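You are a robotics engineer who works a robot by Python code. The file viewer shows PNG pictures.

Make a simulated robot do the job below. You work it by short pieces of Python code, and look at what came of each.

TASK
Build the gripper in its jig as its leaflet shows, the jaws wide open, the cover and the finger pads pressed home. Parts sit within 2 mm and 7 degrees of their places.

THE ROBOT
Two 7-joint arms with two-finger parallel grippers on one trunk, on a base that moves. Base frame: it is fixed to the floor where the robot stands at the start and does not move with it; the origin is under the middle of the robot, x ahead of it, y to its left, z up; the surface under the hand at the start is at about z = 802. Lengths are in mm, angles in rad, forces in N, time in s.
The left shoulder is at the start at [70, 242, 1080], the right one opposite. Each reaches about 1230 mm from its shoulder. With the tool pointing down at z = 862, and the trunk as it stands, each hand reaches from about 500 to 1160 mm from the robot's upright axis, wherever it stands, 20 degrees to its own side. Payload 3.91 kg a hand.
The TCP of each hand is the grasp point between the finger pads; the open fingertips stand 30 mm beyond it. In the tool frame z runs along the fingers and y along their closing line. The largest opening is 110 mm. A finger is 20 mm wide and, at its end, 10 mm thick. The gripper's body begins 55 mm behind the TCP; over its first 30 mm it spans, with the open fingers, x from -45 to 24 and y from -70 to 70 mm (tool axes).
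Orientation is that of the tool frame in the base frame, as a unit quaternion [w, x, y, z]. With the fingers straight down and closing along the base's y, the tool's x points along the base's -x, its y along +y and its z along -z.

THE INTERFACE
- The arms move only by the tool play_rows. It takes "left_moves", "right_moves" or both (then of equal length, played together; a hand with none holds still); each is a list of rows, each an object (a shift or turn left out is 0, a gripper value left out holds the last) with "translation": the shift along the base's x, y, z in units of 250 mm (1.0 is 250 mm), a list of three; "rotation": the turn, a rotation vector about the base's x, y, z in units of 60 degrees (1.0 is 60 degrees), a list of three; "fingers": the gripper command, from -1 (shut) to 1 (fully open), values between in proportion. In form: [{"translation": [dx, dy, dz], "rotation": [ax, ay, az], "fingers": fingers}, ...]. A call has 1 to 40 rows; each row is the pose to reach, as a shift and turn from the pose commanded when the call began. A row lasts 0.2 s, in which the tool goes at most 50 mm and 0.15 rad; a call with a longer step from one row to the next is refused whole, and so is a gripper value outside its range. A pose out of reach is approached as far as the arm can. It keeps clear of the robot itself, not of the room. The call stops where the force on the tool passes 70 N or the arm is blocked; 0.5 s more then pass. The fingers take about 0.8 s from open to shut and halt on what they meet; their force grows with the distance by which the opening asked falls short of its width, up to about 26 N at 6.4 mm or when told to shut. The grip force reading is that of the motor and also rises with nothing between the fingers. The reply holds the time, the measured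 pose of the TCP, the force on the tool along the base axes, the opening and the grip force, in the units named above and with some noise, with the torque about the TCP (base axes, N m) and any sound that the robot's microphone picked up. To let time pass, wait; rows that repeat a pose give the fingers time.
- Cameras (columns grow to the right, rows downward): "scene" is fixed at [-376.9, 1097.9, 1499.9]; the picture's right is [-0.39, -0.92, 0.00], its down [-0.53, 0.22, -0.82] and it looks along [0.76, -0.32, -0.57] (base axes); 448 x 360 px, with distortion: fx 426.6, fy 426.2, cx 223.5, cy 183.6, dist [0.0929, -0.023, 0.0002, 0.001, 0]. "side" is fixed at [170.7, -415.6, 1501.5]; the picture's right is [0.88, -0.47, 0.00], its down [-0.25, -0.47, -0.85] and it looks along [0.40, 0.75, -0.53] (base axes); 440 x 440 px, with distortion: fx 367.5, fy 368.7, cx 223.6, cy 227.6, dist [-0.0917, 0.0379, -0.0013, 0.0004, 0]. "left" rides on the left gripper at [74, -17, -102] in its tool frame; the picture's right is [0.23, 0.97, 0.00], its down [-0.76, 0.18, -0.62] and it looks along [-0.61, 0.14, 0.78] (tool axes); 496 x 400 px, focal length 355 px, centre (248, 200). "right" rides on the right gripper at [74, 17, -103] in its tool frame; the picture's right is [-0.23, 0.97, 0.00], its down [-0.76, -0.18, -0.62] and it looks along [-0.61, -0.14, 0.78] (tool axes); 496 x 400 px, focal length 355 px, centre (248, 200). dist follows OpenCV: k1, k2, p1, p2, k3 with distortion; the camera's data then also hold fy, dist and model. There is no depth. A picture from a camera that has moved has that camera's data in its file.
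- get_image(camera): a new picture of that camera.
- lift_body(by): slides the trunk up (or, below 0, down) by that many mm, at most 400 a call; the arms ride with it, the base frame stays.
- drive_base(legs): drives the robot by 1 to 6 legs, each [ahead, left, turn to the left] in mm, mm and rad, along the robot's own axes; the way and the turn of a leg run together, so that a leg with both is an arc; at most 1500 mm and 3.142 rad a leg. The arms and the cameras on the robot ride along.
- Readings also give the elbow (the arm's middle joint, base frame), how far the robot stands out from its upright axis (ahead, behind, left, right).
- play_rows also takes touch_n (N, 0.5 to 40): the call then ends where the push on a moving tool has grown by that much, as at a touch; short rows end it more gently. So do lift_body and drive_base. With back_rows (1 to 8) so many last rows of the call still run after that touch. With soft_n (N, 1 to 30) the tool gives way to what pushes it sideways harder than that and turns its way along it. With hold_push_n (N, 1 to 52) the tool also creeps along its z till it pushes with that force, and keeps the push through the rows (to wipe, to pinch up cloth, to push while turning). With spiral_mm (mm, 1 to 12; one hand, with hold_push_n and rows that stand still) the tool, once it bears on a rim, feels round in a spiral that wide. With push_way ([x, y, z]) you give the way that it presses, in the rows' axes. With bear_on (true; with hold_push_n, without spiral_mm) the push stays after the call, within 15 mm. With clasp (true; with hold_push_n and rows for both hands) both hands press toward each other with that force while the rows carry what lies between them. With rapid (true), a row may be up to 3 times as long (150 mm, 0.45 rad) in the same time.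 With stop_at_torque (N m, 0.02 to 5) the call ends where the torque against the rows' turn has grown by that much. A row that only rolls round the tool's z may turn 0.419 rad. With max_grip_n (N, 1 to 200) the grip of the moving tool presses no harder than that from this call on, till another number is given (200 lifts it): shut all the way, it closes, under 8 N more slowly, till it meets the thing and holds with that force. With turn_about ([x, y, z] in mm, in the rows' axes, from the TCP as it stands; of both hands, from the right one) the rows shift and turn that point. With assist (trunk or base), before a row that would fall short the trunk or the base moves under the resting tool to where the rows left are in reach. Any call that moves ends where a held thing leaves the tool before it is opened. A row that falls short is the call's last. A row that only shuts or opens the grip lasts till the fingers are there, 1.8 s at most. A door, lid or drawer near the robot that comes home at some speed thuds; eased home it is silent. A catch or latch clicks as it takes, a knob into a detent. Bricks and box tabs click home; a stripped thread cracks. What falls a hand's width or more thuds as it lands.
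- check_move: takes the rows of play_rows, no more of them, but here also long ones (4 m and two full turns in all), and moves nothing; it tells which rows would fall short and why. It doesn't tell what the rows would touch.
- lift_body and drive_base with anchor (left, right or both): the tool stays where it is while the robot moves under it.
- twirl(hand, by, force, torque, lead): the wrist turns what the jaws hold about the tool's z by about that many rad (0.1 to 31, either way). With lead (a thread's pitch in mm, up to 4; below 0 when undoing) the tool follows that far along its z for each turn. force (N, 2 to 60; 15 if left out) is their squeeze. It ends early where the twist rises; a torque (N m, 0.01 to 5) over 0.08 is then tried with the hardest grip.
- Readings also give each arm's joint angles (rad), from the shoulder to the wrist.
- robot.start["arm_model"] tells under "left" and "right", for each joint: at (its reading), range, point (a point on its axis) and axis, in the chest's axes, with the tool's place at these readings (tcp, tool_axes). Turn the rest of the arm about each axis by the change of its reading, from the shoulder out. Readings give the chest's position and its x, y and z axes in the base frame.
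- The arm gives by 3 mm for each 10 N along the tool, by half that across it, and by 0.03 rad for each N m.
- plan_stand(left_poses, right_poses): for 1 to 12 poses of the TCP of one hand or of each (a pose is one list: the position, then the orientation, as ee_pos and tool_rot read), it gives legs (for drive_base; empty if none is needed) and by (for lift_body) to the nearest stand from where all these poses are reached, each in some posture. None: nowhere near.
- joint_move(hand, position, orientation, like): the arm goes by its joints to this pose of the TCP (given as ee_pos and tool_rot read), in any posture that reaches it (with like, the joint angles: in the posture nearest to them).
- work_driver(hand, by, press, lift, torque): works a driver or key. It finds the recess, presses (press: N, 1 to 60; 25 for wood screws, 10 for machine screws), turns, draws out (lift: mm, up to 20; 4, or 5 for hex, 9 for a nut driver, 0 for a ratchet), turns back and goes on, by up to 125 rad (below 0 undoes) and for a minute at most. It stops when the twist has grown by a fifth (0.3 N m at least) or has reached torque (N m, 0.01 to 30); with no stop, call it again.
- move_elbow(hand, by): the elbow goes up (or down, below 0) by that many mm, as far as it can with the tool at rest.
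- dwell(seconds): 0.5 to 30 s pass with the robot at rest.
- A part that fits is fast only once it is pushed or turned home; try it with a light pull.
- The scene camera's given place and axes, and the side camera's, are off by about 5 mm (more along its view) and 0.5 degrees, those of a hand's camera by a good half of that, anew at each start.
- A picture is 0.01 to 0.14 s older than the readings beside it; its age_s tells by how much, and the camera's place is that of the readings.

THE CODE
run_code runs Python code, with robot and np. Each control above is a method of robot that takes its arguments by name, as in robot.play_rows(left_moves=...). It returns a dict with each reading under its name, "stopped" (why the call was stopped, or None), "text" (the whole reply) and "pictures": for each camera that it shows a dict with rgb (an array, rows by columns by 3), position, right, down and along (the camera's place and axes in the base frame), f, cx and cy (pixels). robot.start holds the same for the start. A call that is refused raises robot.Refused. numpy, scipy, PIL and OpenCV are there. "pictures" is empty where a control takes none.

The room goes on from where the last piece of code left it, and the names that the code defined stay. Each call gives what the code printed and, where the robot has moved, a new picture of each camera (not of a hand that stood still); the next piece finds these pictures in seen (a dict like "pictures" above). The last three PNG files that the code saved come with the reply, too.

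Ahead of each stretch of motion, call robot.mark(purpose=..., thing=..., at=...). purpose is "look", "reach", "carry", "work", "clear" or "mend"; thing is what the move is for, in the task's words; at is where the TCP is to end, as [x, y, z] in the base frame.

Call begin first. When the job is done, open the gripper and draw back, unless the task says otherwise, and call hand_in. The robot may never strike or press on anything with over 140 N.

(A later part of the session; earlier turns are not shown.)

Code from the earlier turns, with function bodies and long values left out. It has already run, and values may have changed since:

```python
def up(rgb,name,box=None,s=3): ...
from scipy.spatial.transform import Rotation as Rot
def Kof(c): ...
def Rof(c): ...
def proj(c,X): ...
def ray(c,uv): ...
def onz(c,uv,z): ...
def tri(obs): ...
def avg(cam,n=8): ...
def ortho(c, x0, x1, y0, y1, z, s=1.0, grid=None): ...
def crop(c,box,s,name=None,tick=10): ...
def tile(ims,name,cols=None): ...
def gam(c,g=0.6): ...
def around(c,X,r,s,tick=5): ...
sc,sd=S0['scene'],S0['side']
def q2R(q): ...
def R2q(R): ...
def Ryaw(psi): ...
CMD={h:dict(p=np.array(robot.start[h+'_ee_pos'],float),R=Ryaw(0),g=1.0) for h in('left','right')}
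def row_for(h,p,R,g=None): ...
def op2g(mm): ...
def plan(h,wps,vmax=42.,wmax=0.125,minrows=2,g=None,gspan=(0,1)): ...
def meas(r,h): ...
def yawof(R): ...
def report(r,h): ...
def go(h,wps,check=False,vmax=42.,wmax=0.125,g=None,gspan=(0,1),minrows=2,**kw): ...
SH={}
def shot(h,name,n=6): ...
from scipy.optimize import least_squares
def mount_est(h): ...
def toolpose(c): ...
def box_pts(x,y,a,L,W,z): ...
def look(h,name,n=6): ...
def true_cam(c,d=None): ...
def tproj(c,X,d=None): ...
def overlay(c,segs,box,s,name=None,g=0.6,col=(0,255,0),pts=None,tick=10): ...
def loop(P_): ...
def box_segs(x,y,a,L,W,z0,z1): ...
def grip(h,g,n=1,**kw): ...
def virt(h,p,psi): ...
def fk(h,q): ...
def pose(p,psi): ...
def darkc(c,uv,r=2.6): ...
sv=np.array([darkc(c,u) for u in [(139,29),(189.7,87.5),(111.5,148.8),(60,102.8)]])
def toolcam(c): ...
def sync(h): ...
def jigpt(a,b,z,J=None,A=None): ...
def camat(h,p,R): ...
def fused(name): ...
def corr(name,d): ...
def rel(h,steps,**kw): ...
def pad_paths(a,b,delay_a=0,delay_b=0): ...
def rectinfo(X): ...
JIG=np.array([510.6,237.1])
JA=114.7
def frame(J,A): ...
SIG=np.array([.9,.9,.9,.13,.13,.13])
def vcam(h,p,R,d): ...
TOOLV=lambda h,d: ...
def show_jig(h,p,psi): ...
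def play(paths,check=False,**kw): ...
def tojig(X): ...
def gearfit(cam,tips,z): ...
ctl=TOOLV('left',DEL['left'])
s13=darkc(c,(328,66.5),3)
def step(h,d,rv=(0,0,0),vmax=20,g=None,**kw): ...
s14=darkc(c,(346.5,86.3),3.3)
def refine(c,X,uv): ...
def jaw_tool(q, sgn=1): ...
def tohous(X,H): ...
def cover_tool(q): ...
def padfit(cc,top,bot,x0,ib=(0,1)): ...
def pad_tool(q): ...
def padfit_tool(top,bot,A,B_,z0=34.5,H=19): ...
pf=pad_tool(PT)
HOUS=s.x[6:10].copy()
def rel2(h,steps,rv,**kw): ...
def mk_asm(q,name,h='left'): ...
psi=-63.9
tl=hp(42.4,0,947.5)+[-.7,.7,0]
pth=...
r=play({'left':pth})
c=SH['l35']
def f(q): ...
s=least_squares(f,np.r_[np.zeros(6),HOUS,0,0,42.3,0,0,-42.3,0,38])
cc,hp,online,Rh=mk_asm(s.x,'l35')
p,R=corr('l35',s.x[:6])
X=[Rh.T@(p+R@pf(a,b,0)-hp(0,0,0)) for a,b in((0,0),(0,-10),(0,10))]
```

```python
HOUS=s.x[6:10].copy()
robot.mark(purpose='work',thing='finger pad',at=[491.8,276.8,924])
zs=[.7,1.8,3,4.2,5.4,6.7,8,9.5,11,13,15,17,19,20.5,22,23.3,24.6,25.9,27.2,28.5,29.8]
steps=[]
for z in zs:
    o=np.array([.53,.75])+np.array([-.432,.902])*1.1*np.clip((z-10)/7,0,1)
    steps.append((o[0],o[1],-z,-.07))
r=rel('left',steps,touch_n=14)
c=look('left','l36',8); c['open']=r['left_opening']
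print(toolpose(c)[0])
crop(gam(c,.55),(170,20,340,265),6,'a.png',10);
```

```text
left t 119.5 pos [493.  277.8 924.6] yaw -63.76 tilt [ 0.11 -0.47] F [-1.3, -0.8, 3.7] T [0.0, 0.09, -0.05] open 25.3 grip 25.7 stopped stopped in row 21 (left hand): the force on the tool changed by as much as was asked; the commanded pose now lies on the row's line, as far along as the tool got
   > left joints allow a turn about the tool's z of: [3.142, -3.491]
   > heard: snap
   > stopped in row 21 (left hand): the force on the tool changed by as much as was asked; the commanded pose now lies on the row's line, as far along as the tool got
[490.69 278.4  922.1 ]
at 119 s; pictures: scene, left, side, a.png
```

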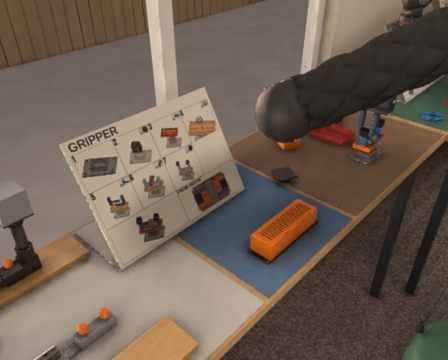

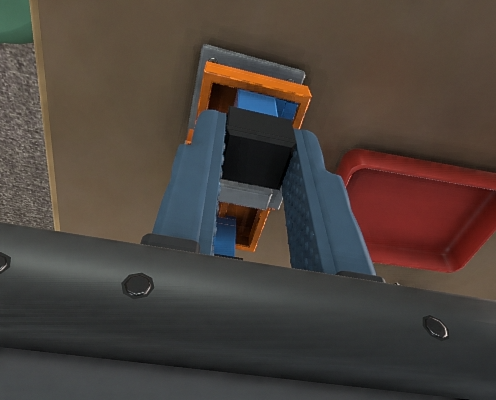

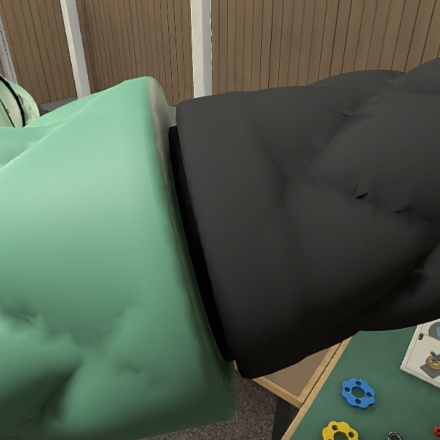

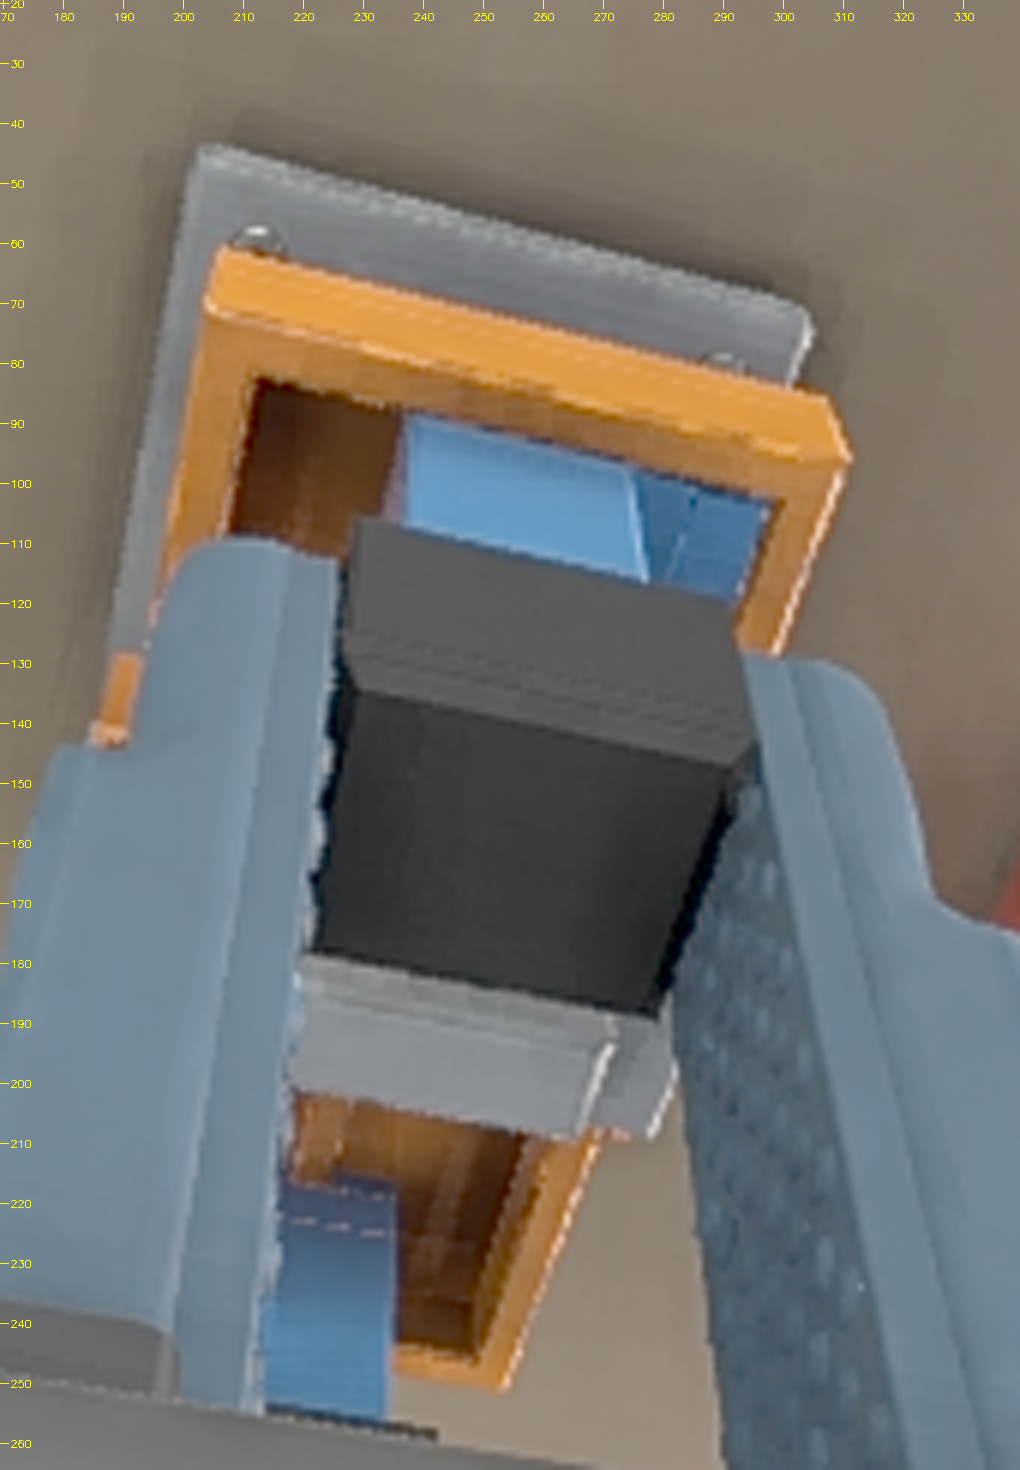

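```python
c=SH['l36']
tile([crop(gam(c,.55),(205,185,290,265),10,tick=5),crop(gam(c,.55),(235,65,320,135),10,tick=5)],'a.png')
def f(q):
    cc,hp,online,Rh=mk_asm(q,'l36'); a0,b0,ya,a1,b1,zp=q[12:18]
    Rj=Rot.from_euler('z',ya,degrees=True).as_matrix()
    jp=lambda a,b,z: hp(*(np.array([a0,b0,-9.45])+Rj@np.array([a,b,z])))
    ap=lambda a,b,z: hp(a1+a,b1+b,z-9.45)
    res=[(proj(cc,[hp(54.95,26,-.7),hp(54.95,-26,-.7),hp(54.95,26,-14.2),hp(54.95,-26,-14.2),hp(50.35,21.35,-.7),hp(50.35,-21.35,-.7),hp(-54.95,-26,-.7),hp(-50.35,-21.35,-.7)])-[(203.3,70.5),(311.5,96),(205.5,60.3),(307.3,85.7),(211.8,82),(298.3,103),(254,251.3),(248.5,245.7)]).ravel()/.6,
      (proj(cc,[hp(-6,-20,14.4),hp(-13,-30,2.7)])-[(266.7,209.3),(278.3,209)]).ravel()/.7,
      online([(277.7,116)],jp(7,-9,9),jp(7,-9,55))/.4,
      (proj(cc,[ap(7,-9,0),ap(7,-9,9),ap(10.9,-13,zp)])-[(235.5,216.5),(235.3,225.3),(242.5,257.7)]).ravel()/.5,
      online([(210,44),(297,68)],jigpt(50,32,802.5),jigpt(50,-32,802.5))/.6,online([(200,57),(188.3,120)],jigpt(50,32,805.5),jigpt(0,32,805.5))/.6,
      q[:6]/SIG,(q[6:10]-HOUS)/[1,1,.5,.7],[(a0-43)/1.5,b0/.4,ya/.5,q[10]/1,q[11]/2]]
    return np.concatenate(res)
s=least_squares(f,np.r_[np.zeros(6),HOUS,0,0,42.3,0,0,-42.3,0,38]); print(s.x); print(f(s.x))
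print(np.sqrt(np.diag(np.linalg.inv(s.jac.T@s.jac))))
cc,hp,online,Rh=mk_asm(s.x,'l36'); p,R=corr('l36',s.x[:6]); print(p,yawof(R),np.degrees(R[:2,2]))
print('pad bottom in housing',Rh.T@(p+R@pf(0,0,0)-hp(0,0,0)))
```

```text
[  0.55  -0.44  -0.04  -0.01  -0.03   0.02 510.83 237.94 115.68 861.42   0.59   0.8   43.5   -0.08  -0.01 -41.99   0.14  38.21]
[-0.09 -0.77 -0.49  0.23  0.55  0.67  0.05 -0.03 -0.41  0.27  0.86 -0.21 -0.19  0.25  0.41 -0.23 -0.85  0.24  0.13 -0.57 -0.09 -0.01 -0.72 -0.24  0.71  0.22
  0.   -0.16 -0.1  -0.48  0.84  0.62 -0.49 -0.04 -0.04 -0.27  0.13  0.31  0.16  0.2   0.16  0.34 -0.19 -0.01  0.59  0.4 ]
[0.34 0.36 0.61 0.12 0.12 0.12 0.31 0.31 0.18 0.56 0.4  0.34 0.87 0.36 0.5  0.39 0.26 0.5 ]
[492.4  277.66 923.31] -63.75982518012864 [ 0.09 -0.44]
pad bottom in housing [43.   -0.18 28.14]
at 119 s; pictures: a.png
```

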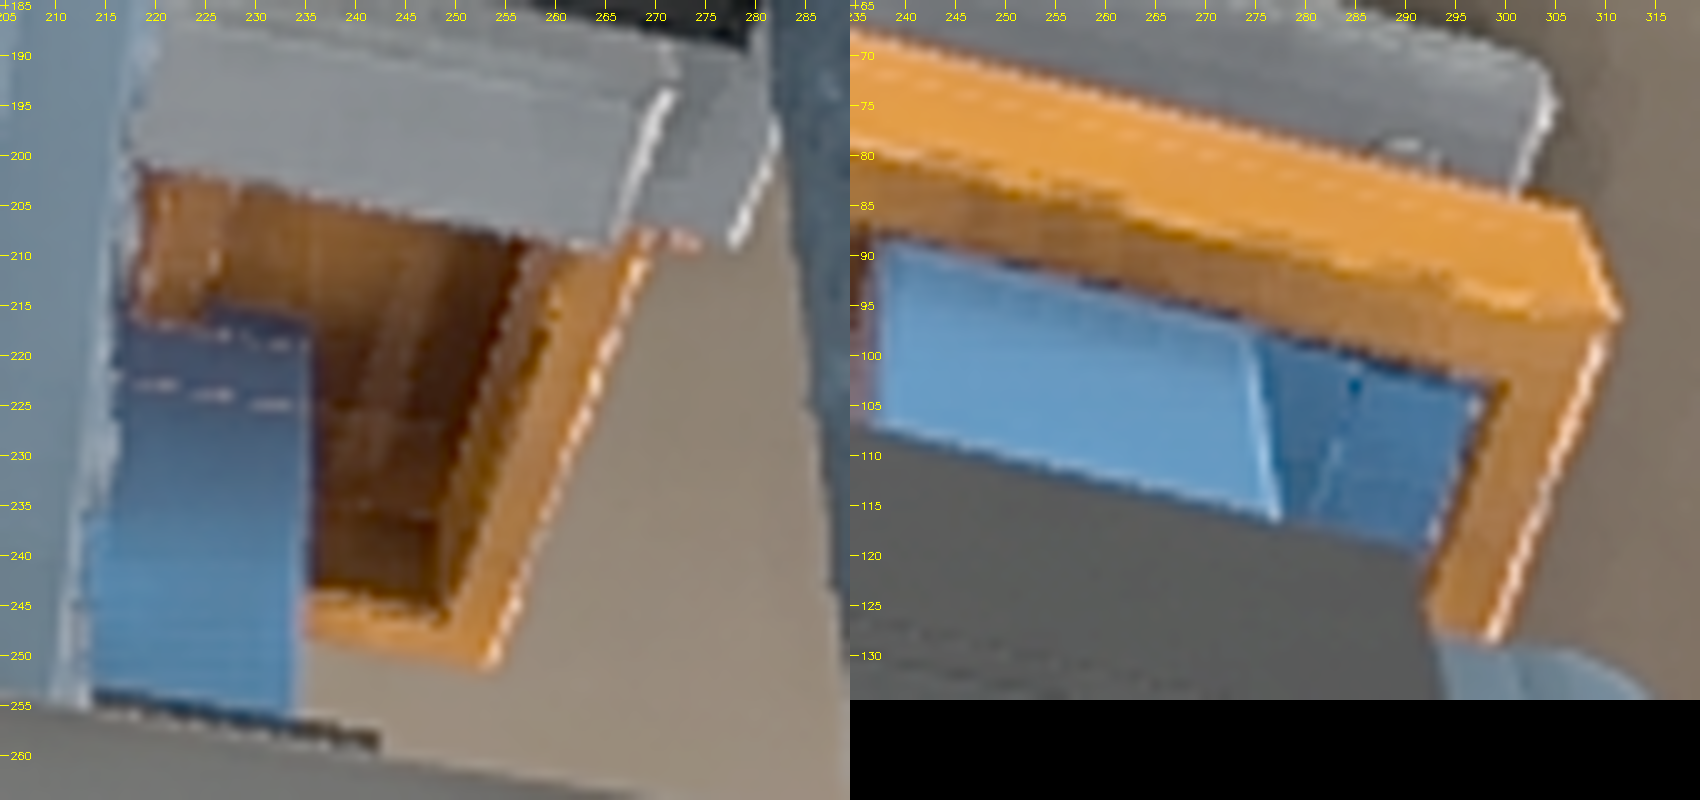

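```python
robot.mark(purpose='clear',thing='finger pad',at=[500,262,990])
r=rel('left',[(0,0,1.3,0,-1),(0,0,1.3,0,-1)]+[(0,0,1.3,0,op2g(46))]*2)
p0=CMD['left']['p'].copy()
r=go('left',[(p0+[0,0,32],-63.8),(p0+[0,-2,62],-63.8)],vmax=25,g=op2g(90),gspan=(.2,1))
c=look('left','l37',10); c['open']=r['left_opening']
print(toolpose(c)[0])
crop(gam(c,.6),(180,10,320,235),7,'a.png',10);
```

```text
left t 121.5 pos [490.7 278.4 925.4] yaw -63.76 tilt [0.16 0.04] F [0.1, 0.0, 0.2] T [0.0, -0.01, 0.01] open 46.4 grip 0.1 stopped None
   > left joints allow a turn about the tool's z of: [3.142, -3.491]
left t 122.8 pos [491.3 276.3 987.6] yaw -63.91 tilt [-0.17  0.38] F [-0.4, 0.2, 0.5] T [0.02, -0.02, 0.02] open 90.5 grip 0.1 stopped None
   > left joints allow a turn about the tool's z of: [3.142, -3.142]
[490.56 276.46 985.54]
at 123 s; pictures: scene, left, side, a.png
```

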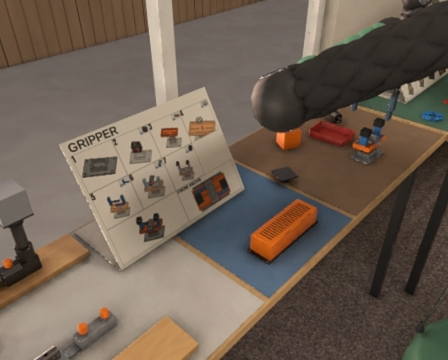

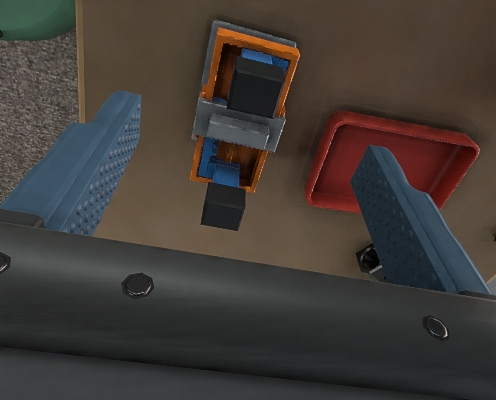

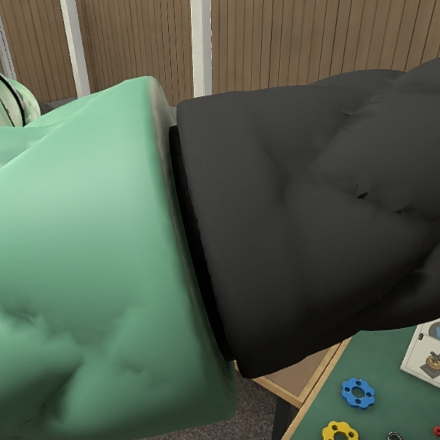

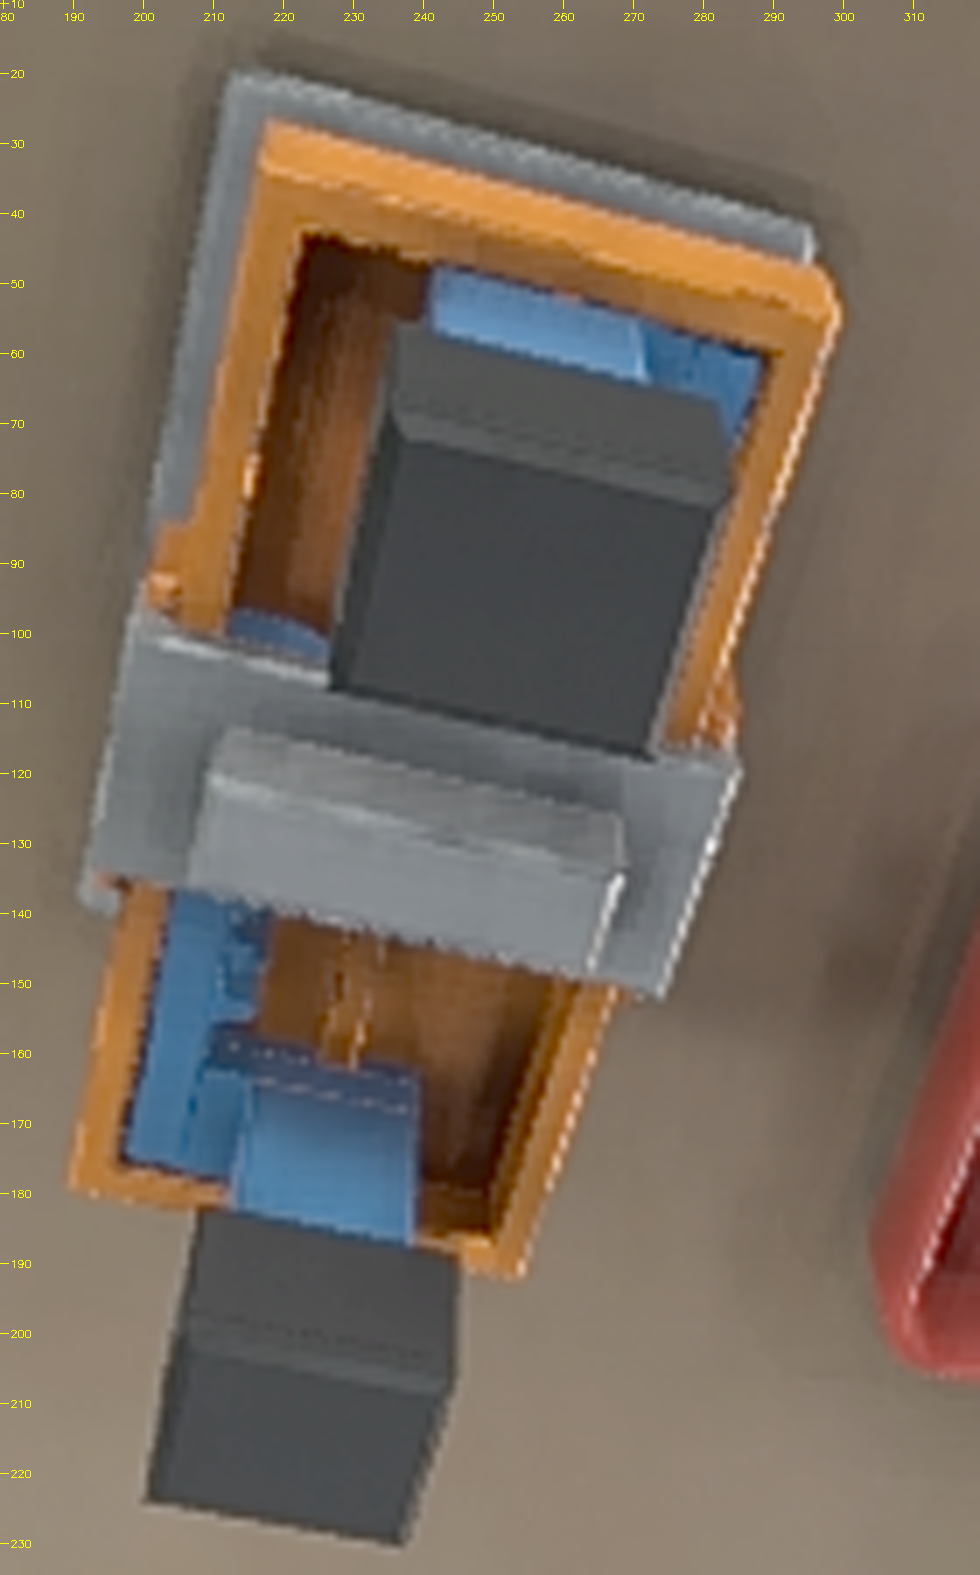

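```python
c=SH['l37']
def f(q):
    cc,hp,online,Rh=mk_asm(q,'l37'); a0,b0,zb,a1,b1,zp,ca,cb,cz=q[12:21]
    bp=lambda a,b,z: hp(a0+a,b0+b,z-9.45); ap=lambda a,b,z: hp(a1+a,b1+b,z-9.45); cp_=lambda a,b,z: hp(ca+a,cb+b,cz+z)
    res=[(proj(cc,[hp(54.95,26,-.7),hp(54.95,-26,-.7),hp(54.95,26,-14.2),hp(54.95,-26,-14.2),hp(50.35,21.35,-.7),hp(50.35,-21.35,-.7),hp(-54.95,-26,-.7),hp(-50.35,-21.35,-.7),hp(-54.95,26,-.7),hp(-50.35,21.35,-.7)])-[(216.3,33.7),(300,54),(217.5,26.3),(297.5,47.3),(222.5,42.7),(289.5,59.7),(254.3,192.3),(249.5,186.3),(189,179.3),(196,175.7)]).ravel()/.5,
      (proj(cc,[cp_(13,30,2.7),cp_(13,-30,2.7),cp_(-13,-30,2.7),cp_(-13,30,2.7),cp_(6,20,14),cp_(6,-20,14),cp_(-6,-20,14)])-[(198,99.3),(285.5,119),(274.3,152.3),(191.3,134.3),(209,120),(268.7,133.3),(264.3,149.3)]).ravel()/.6,
      (proj(cc,[bp(10.9,13,zb),bp(10.9,-13,zb),bp(10.9,13,zb+19.7),bp(10.9,-13,zb+19.7),bp(-10.9,-13,zb+19.7),bp(-10.9,13,zb+19.7)])-[(236,55),(282,66.3),(235.3,67.5),(284.3,79),(272.7,118),(226.5,108)]).ravel()/.5,
      (proj(cc,[ap(7,-9,0),ap(7,-9,9),ap(7,9,9),ap(-7,20.85,8.6),ap(10.9,-13,zp),ap(10.9,13,zp),ap(-10.9,-13,zp+19.7),ap(-10.9,13,zp+19.7)])-[(239.3,162),(239.2,168.5),(215.3,164),(197.5,174.3),(245.3,189.5),(208,182),(237.3,230.5),(200,224)]).ravel()/.5,
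      online([(220,20),(288,38.7)],jigpt(50,32,802.5),jigpt(50,-32,802.5))/.6,online([(210.7,27),(201.3,80)],jigpt(50,32,805.5),jigpt(0,32,805.5))/.6,(proj(cc,[jigpt(-49.2,31.2,806)])[0]-(191.3,139))/1,
      q[:6]/SIG,(q[6:10]-HOUS)/[1,1,1,.7],[q[10]/1.5,q[11]/2,(zb-38.2)/1,(zp-38.2)/1,cz/1]]
    return np.concatenate(res)
s=least_squares(f,np.r_[np.zeros(6),HOUS,0,0,43,0,38,-42.3,0,38,0,0,0]); sd_=np.sqrt(np.diag(np.linalg.inv(s.jac.T@s.jac))); print(np.abs(s.fun).max())
for n,v,e in zip('hx hy hyaw rim tiltA tiltB jawB_a jawB_b padB_z jawA_a jawA_b padA_z cover_a cover_b cover_z'.split(),s.x[6:],sd_[6:]): print(n,round(v,2),'+-',round(e,2))
print('housing in jig',tojig(np.r_[s.x[6:8],0]),s.x[8]-JA)
tile([crop(gam(c,.6),(185,150,260,200),14,tick=5)],'a.png')
s2=avg('scene',8)
tile([crop(sc,(200,80,448,280),4,tick=0),crop(s2,(200,80,448,280),4,tick=0)],'b.png')
crop(s2,(340,105,400,170),14,'c.png',tick=0);
```

```text
2.582019063480942
hx 510.51 +- 0.31
hy 238.0 +- 0.31
hyaw 115.33 +- 0.16
rim 861.13 +- 0.57
tiltA 0.49 +- 0.28
tiltB -0.55 +- 0.31
jawB_a 42.86 +- 0.37
jawB_b 0.12 +- 0.28
padB_z 36.83 +- 0.8
jawA_a -42.62 +- 0.28
jawA_b -0.01 +- 0.21
padA_z 38.53 +- 0.41
cover_a 0.06 +- 0.44
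cover_b 0.05 +- 0.21
cover_z 0.6 +- 0.79
housing in jig [[ 0.85 -0.29  0.  ]] 0.6272604636321262
at 123 s; pictures: a.png, b.png, c.png
```

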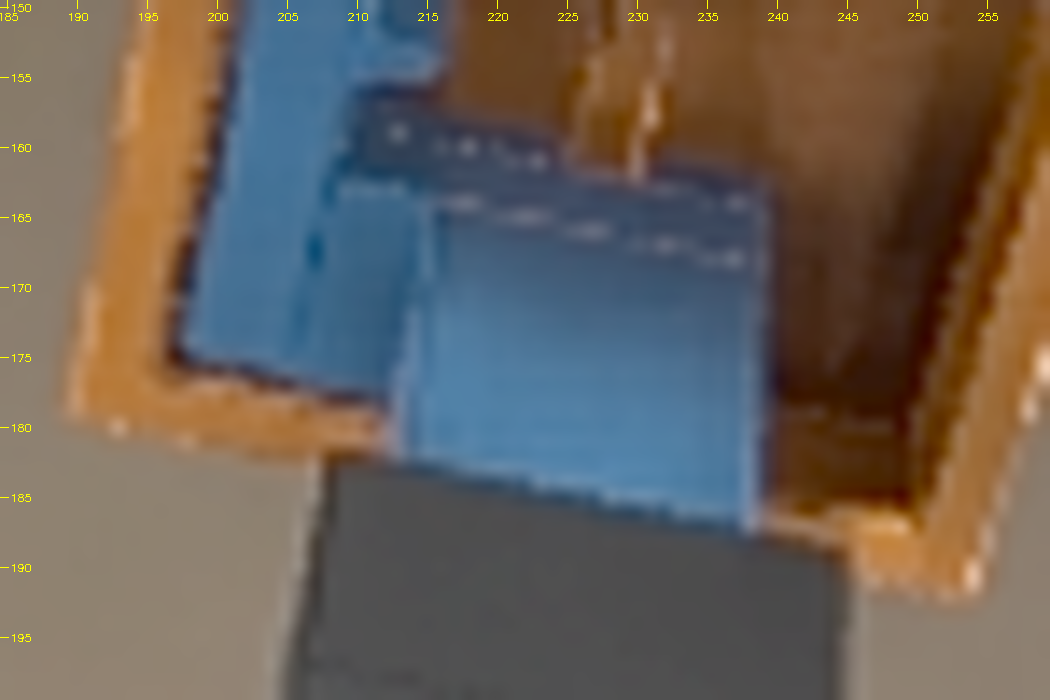

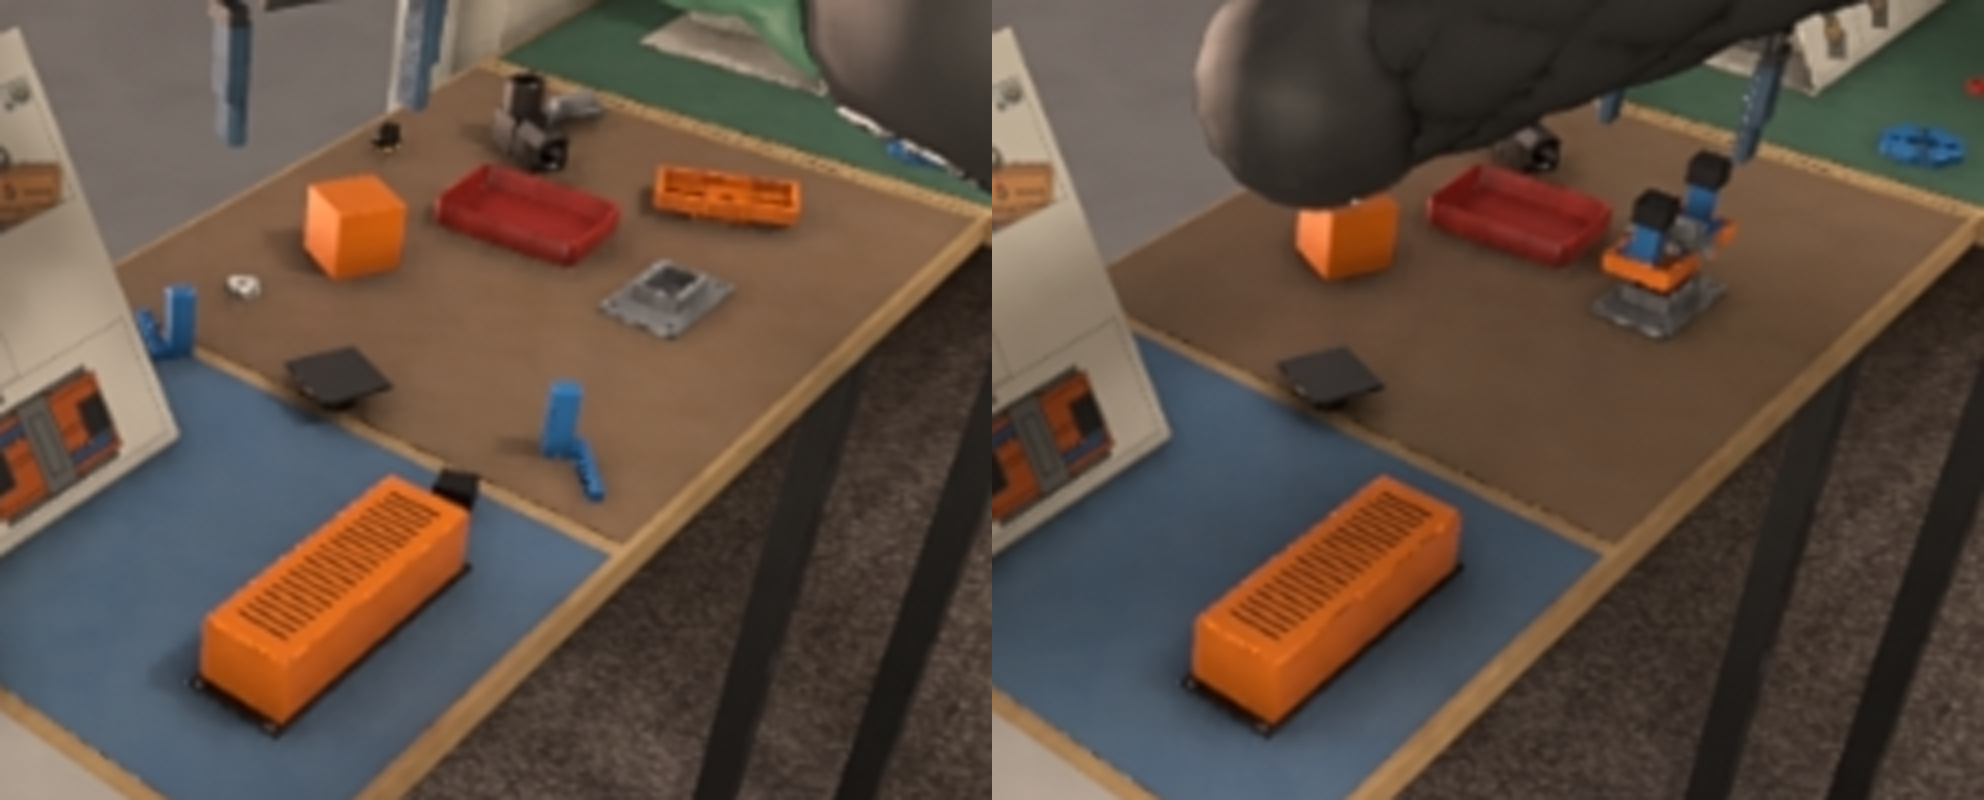

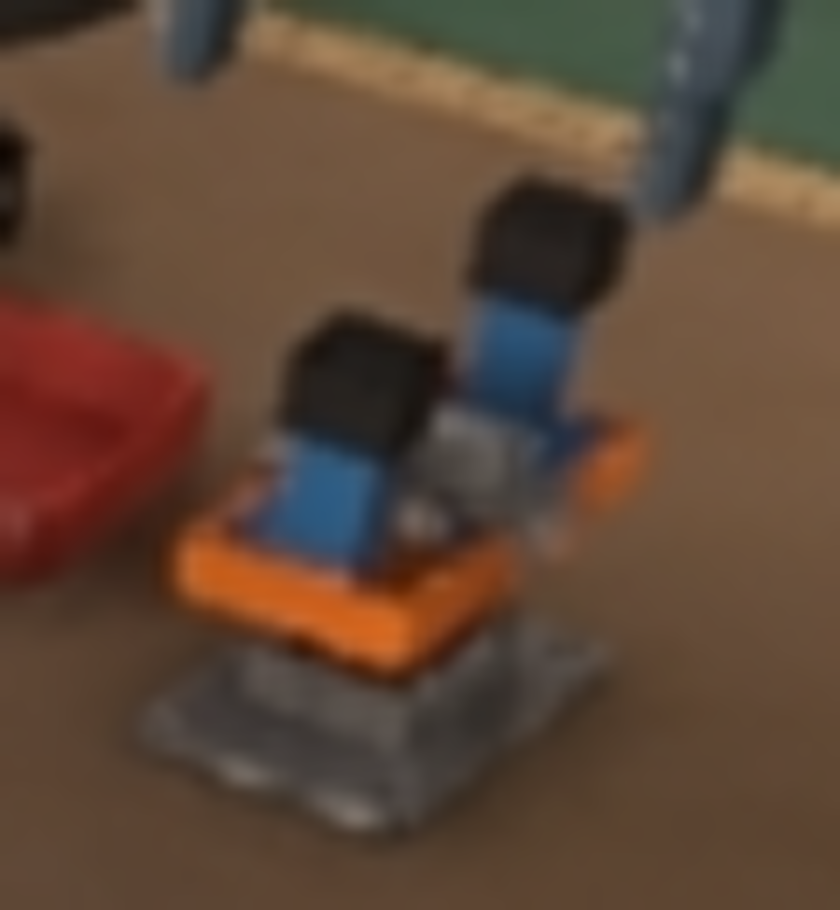

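```python
# servo's own heights, from the close picture before the grip
def f(q):
    x,y,zb,a,H,zbase,ztop,ws=q
    Rj=Rot.from_euler('z',a,degrees=True).as_matrix(); P_=lambda u,v,z: np.array([x,y,zb])+Rj@np.array([u,v,-z])
    X=[P_(20,-14,0),P_(20,14,0),P_(20,-14,H-1),P_(20,14,H-1),P_(19,-13,H),P_(19,13,H),P_(-20,-14,H-1),P_(-20,14,H-1),
       P_(ws,-ws,zbase),P_(ws,ws,zbase),P_(ws,-ws,ztop-.5),P_(ws,ws,ztop-.5),P_(-ws,-ws,ztop-.5),P_(-ws,ws,ztop-.5)]
    uv=[(232.7,68.7),(296.3,84),(229.7,104.5),(307.3,121.3),(232,108.3),(305,124.5),(209,195),(275,207.5),(248.3,161),(264,164),(247.5,173.5),(265.7,177),(244.3,188),(261.3,191.5)]
    return (proj(ctl,X)-uv).ravel()/.5
s=least_squares(f,[0,0,51,0,37,41,50,3.2]); print('servo: bottom in tool, height, shaft base, shaft top',s.x,np.abs(s.fun).max(),np.sqrt(np.diag(np.linalg.inv(s.jac.T@s.jac))))
# jig, pocket floor, rim: one fit over several views
V={'l6':None}
obsS={'l6':[((1,1),sv[0]),((1,-1),sv[1]),((-1,-1),sv[2]),((-1,1),sv[3])],'l13':[((1,1),s13)],'l14':[((1,1),s14)],
 'l19':[((-1,1),darkc(SH['l19'],(266,31.7),3)),((1,1),darkc(SH['l19'],(405.3,68.3),3))],'l24':[((1,1),darkc(SH['l24'],(262.7,33),3))],
 'l8':[((1,1),darkc(SH['l8'],(217,6),3.5)),((1,-1),darkc(SH['l8'],(337,37),3.5))],'l21':[((-1,1),darkc(SH['l21'],(266,36),3)),((1,1),darkc(SH['l21'],(414.3,73.5),3))]}
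obsH={'l13':[((1,1),(369.8,105.3)),((-1,-1),(127.3,98.5))],'l14':[((1,1),(399.7,141)),((-1,-1),(109,127.3))],'l19':[((1,1),(469.3,107.3)),((1,-1),(412,192)),((-1,1),(242,52.5))],
 'l24':[((1,1),(294.7,65)),((-1,1),(31.3,5.3))],'l21':[((1,1),(484.7,115)),((1,-1),(424,204.5)),((-1,1),(238,60)),((-1,-1),(217.5,167.3))]}
names=list(obsS)
def f(q):
    J=q[:2];A=q[2];zs=q[3];zr=q[4];zfl=q[5]; res=[]
    for i,n in enumerate(names):
        d=q[6+9*i:12+9*i]; hq=q[12+9*i:15+9*i]; cc=camat('left',*corr(n,d))
        res+=[d/SIG,hq/[.5,.5,.6]]
        for (a,b),u in obsS[n]: res.append((proj(cc,[jigpt(a*42.52,b*24.27,zs,J,A)])[0]-u)/.3)
        for (a,b),u in obsH.get(n,[]): res.append((proj(cc,[jigpt(a*55,b*26,zr-.7,J+hq[:2],A+hq[2])])[0]-u)/.6)
        if n=='l6': res.append((proj(cc,[jigpt(-20.6,-14.5,zfl,J,A),jigpt(-20.6,14.5,zfl,J,A)])-[(121,124),(93,97)]).ravel()/.6)
    return np.concatenate(res)
s=least_squares(f,np.r_[JIG,JA,807.3,860,806,np.zeros(9*len(names))]); C=np.linalg.inv(s.jac.T@s.jac)
print(s.x[:6],np.abs(s.fun).max(),'rim over pocket floor',s.x[4]-s.x[5],'+-',np.sqrt(C[4,4]+C[5,5]-2*C[4,5]),'rim over screws',s.x[4]-s.x[3])
```

```text
servo: bottom in tool, height, shaft base, shaft top [ 0.    0.01 49.88  0.39 36.66 41.37 50.09  3.09] 2.034152679756744 [0.21 0.08 0.72 0.18 0.49 0.55 0.53 0.06]
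[510.85 237.49 114.78 807.85 860.62 805.39] 3.405553941702427 rim over pocket floor 55.2295344119251 +- 0.7356681177198888 rim over screws 52.76984849916823
at 123 s; pictures: none, as the robot has not moved
```

```python
print(CMD)
robot.mark(purpose='clear', thing='gripper', at=[440,390,1010])
r=go('left',[((440,390,1010),-50)],g=1.0)
try:
    print(r['text'])
except Exception as e:
    print(r)
```

```text
{'left': {'p': array([493. , 275.8, 987.9]), 'R': array([[-0.44,  0.9 ,  0.  ],
       [ 0.9 ,  0.44,  0.  ],
       [ 0.  ,  0.  , -1.  ]]), 'g': np.float64(0.6363636363636365)}, 'right': {'p': array([ 700.,   10., 1020.]), 'R': array([[-0.87,  0.5 ,  0.  ],
       [ 0.5 ,  0.87,  0.  ],
       [ 0.  ,  0.  , -1.  ]]), 'g': np.float64(0.4545454545454546)}}
left t 124.2 pos [ 437.7  391.4 1010.1] yaw -50.05 tilt [-0.11  0.3 ] F [1.0, 0.3, -0.6] T [0.01, -0.06, -0.01] open 109.8 grip 0.0 stopped None
   > left joints allow a turn about the tool's z of: [3.142, -2.793]
clock: 124.2
left_ee_pos: [437.7, 391.4, 1010.1]
left_tool_rot: [-0.002, 0.423, 0.906, 0.002]
left_contact_force: [1.0, 0.3, -0.6]
left_ft_torque: [0.01, -0.06, -0.01]
left_opening: 109.8
left_finger_force: 0.0
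left_joint angles: [0.518, 1.454, -0.956, 2.443, 1.155, -1.381, 0.122]
left_elbow: [134.9, 775.0, 1313.7]
right_ee_pos: [699.4, 8.7, 1019.7]
right_tool_rot: [-0.002, 0.26, 0.966, 0.005]
right_contact_force: [-0.1, -0.6, -0.2]
right_ft_torque: [0.0, 0.01, 0.01]
right_opening: 79.7
right_finger_force: 0.2
right_joint angles: [1.801, 0.363, -2.19, 1.845, -1.496, 0.986, -1.223]
right_elbow: [577.5, -408.2, 1482.9]
left joints allow a turn about the tool's z of: [3.142, -2.793]
trunk travel left (down, up): [-830.0, 110.0]
robot x, y, heading: [3.9, 1.3, 0.003]
stands out: [753.0, 270.0, 867.0, 492.0]
chest position: [10.0, 3.9, 1384.6]
chest axes: [[1.0, -0.0002, -0.0076], [0.0002, 1.0, -0.0032], [0.0076, 0.0032, 1.0]]
at 124 s; pictures: scene, left, side
```

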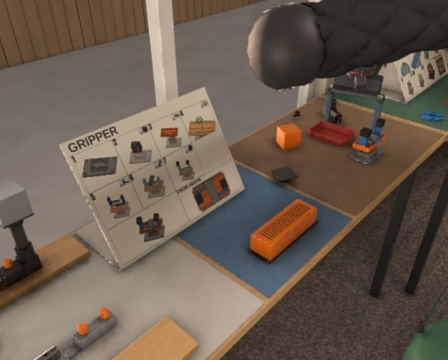

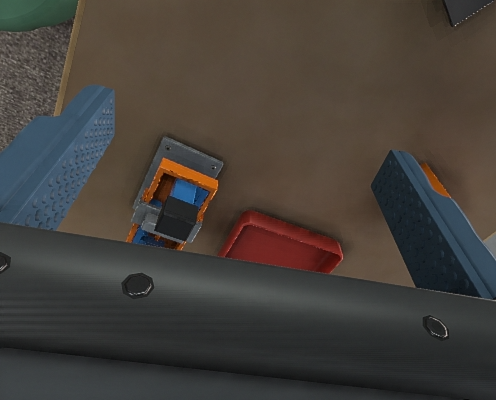

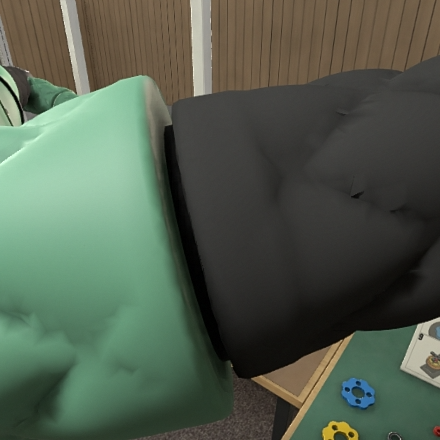

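```python
from PIL import Image
import numpy as np
def av(cam,n=6):
    a=[robot.get_image(camera=cam)['pictures'][cam]['rgb'].astype(float) for _ in range(n)]
    return np.mean(a,0)
s=av('scene'); l=av('left'); rr=av('right',3)
def z(a,box,k,name,g=0.8):
    x0,y0,x1,y1=box
    b=(255*(np.clip(a[y0:y1,x0:x1]/255,0,1))**g).astype(np.uint8)
    Image.fromarray(b).resize(((x1-x0)*k,(y1-y0)*k),Image.BICUBIC).save(name)
z(s,(325,100,405,180),10,'fin_scene.png')
z(l,(110,120,250,260),6,'fin_left.png')
z(rr,(0,0,496,400),2,'fin_right.png')
```

```text
at 124 s; pictures: fin_scene.png, fin_left.png, fin_right.png
```

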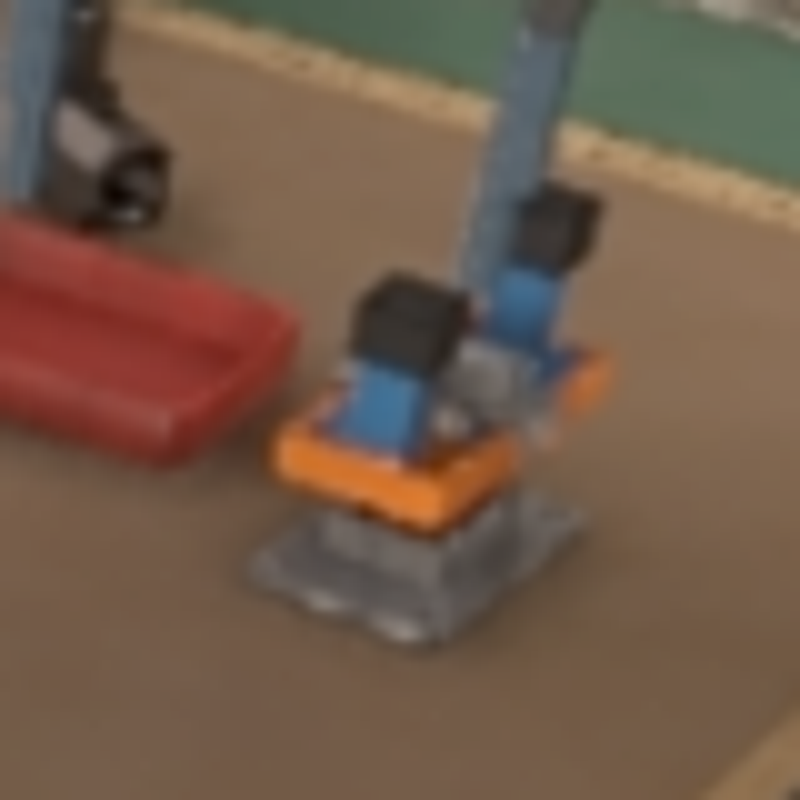

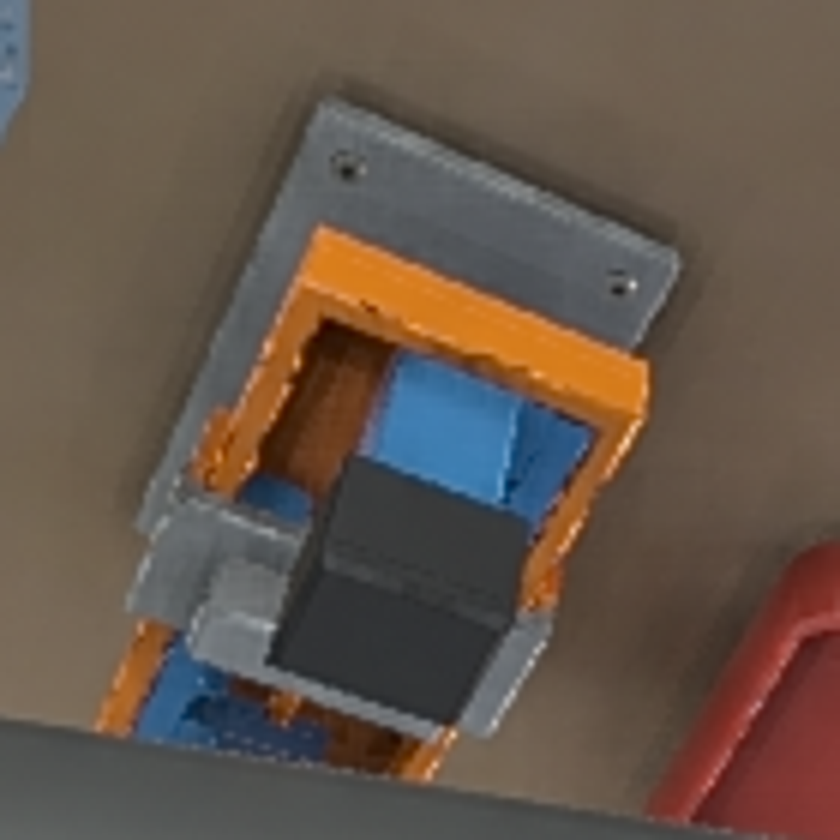

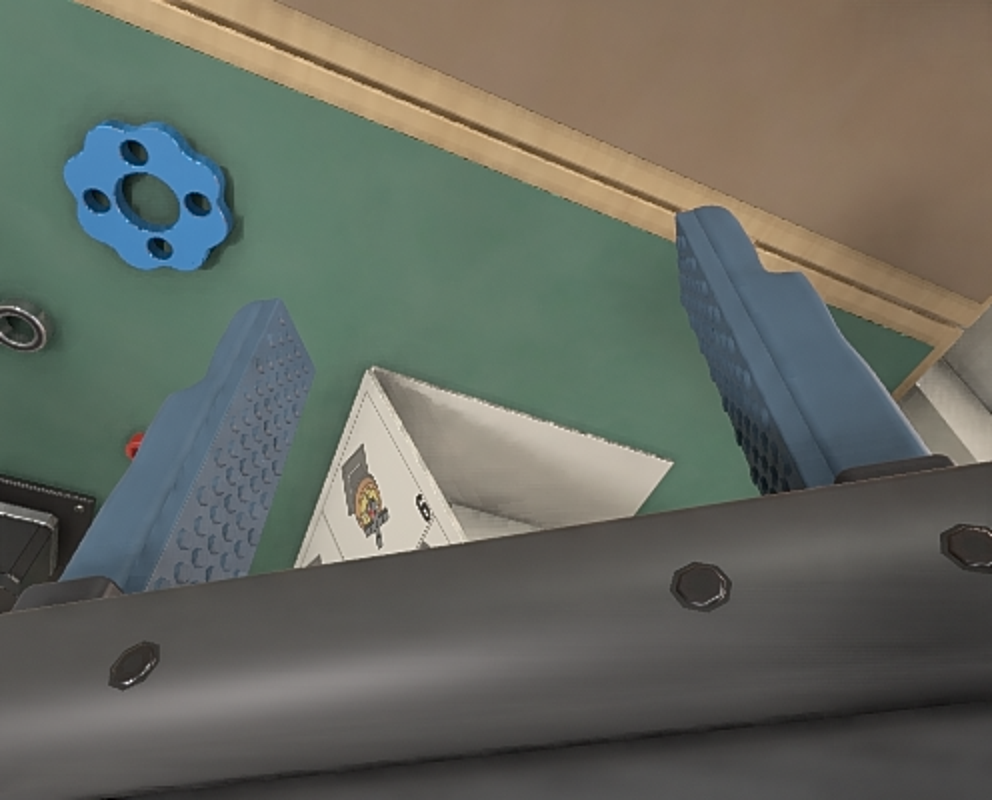

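Request:
hand_in()

```text
Handed in.
```

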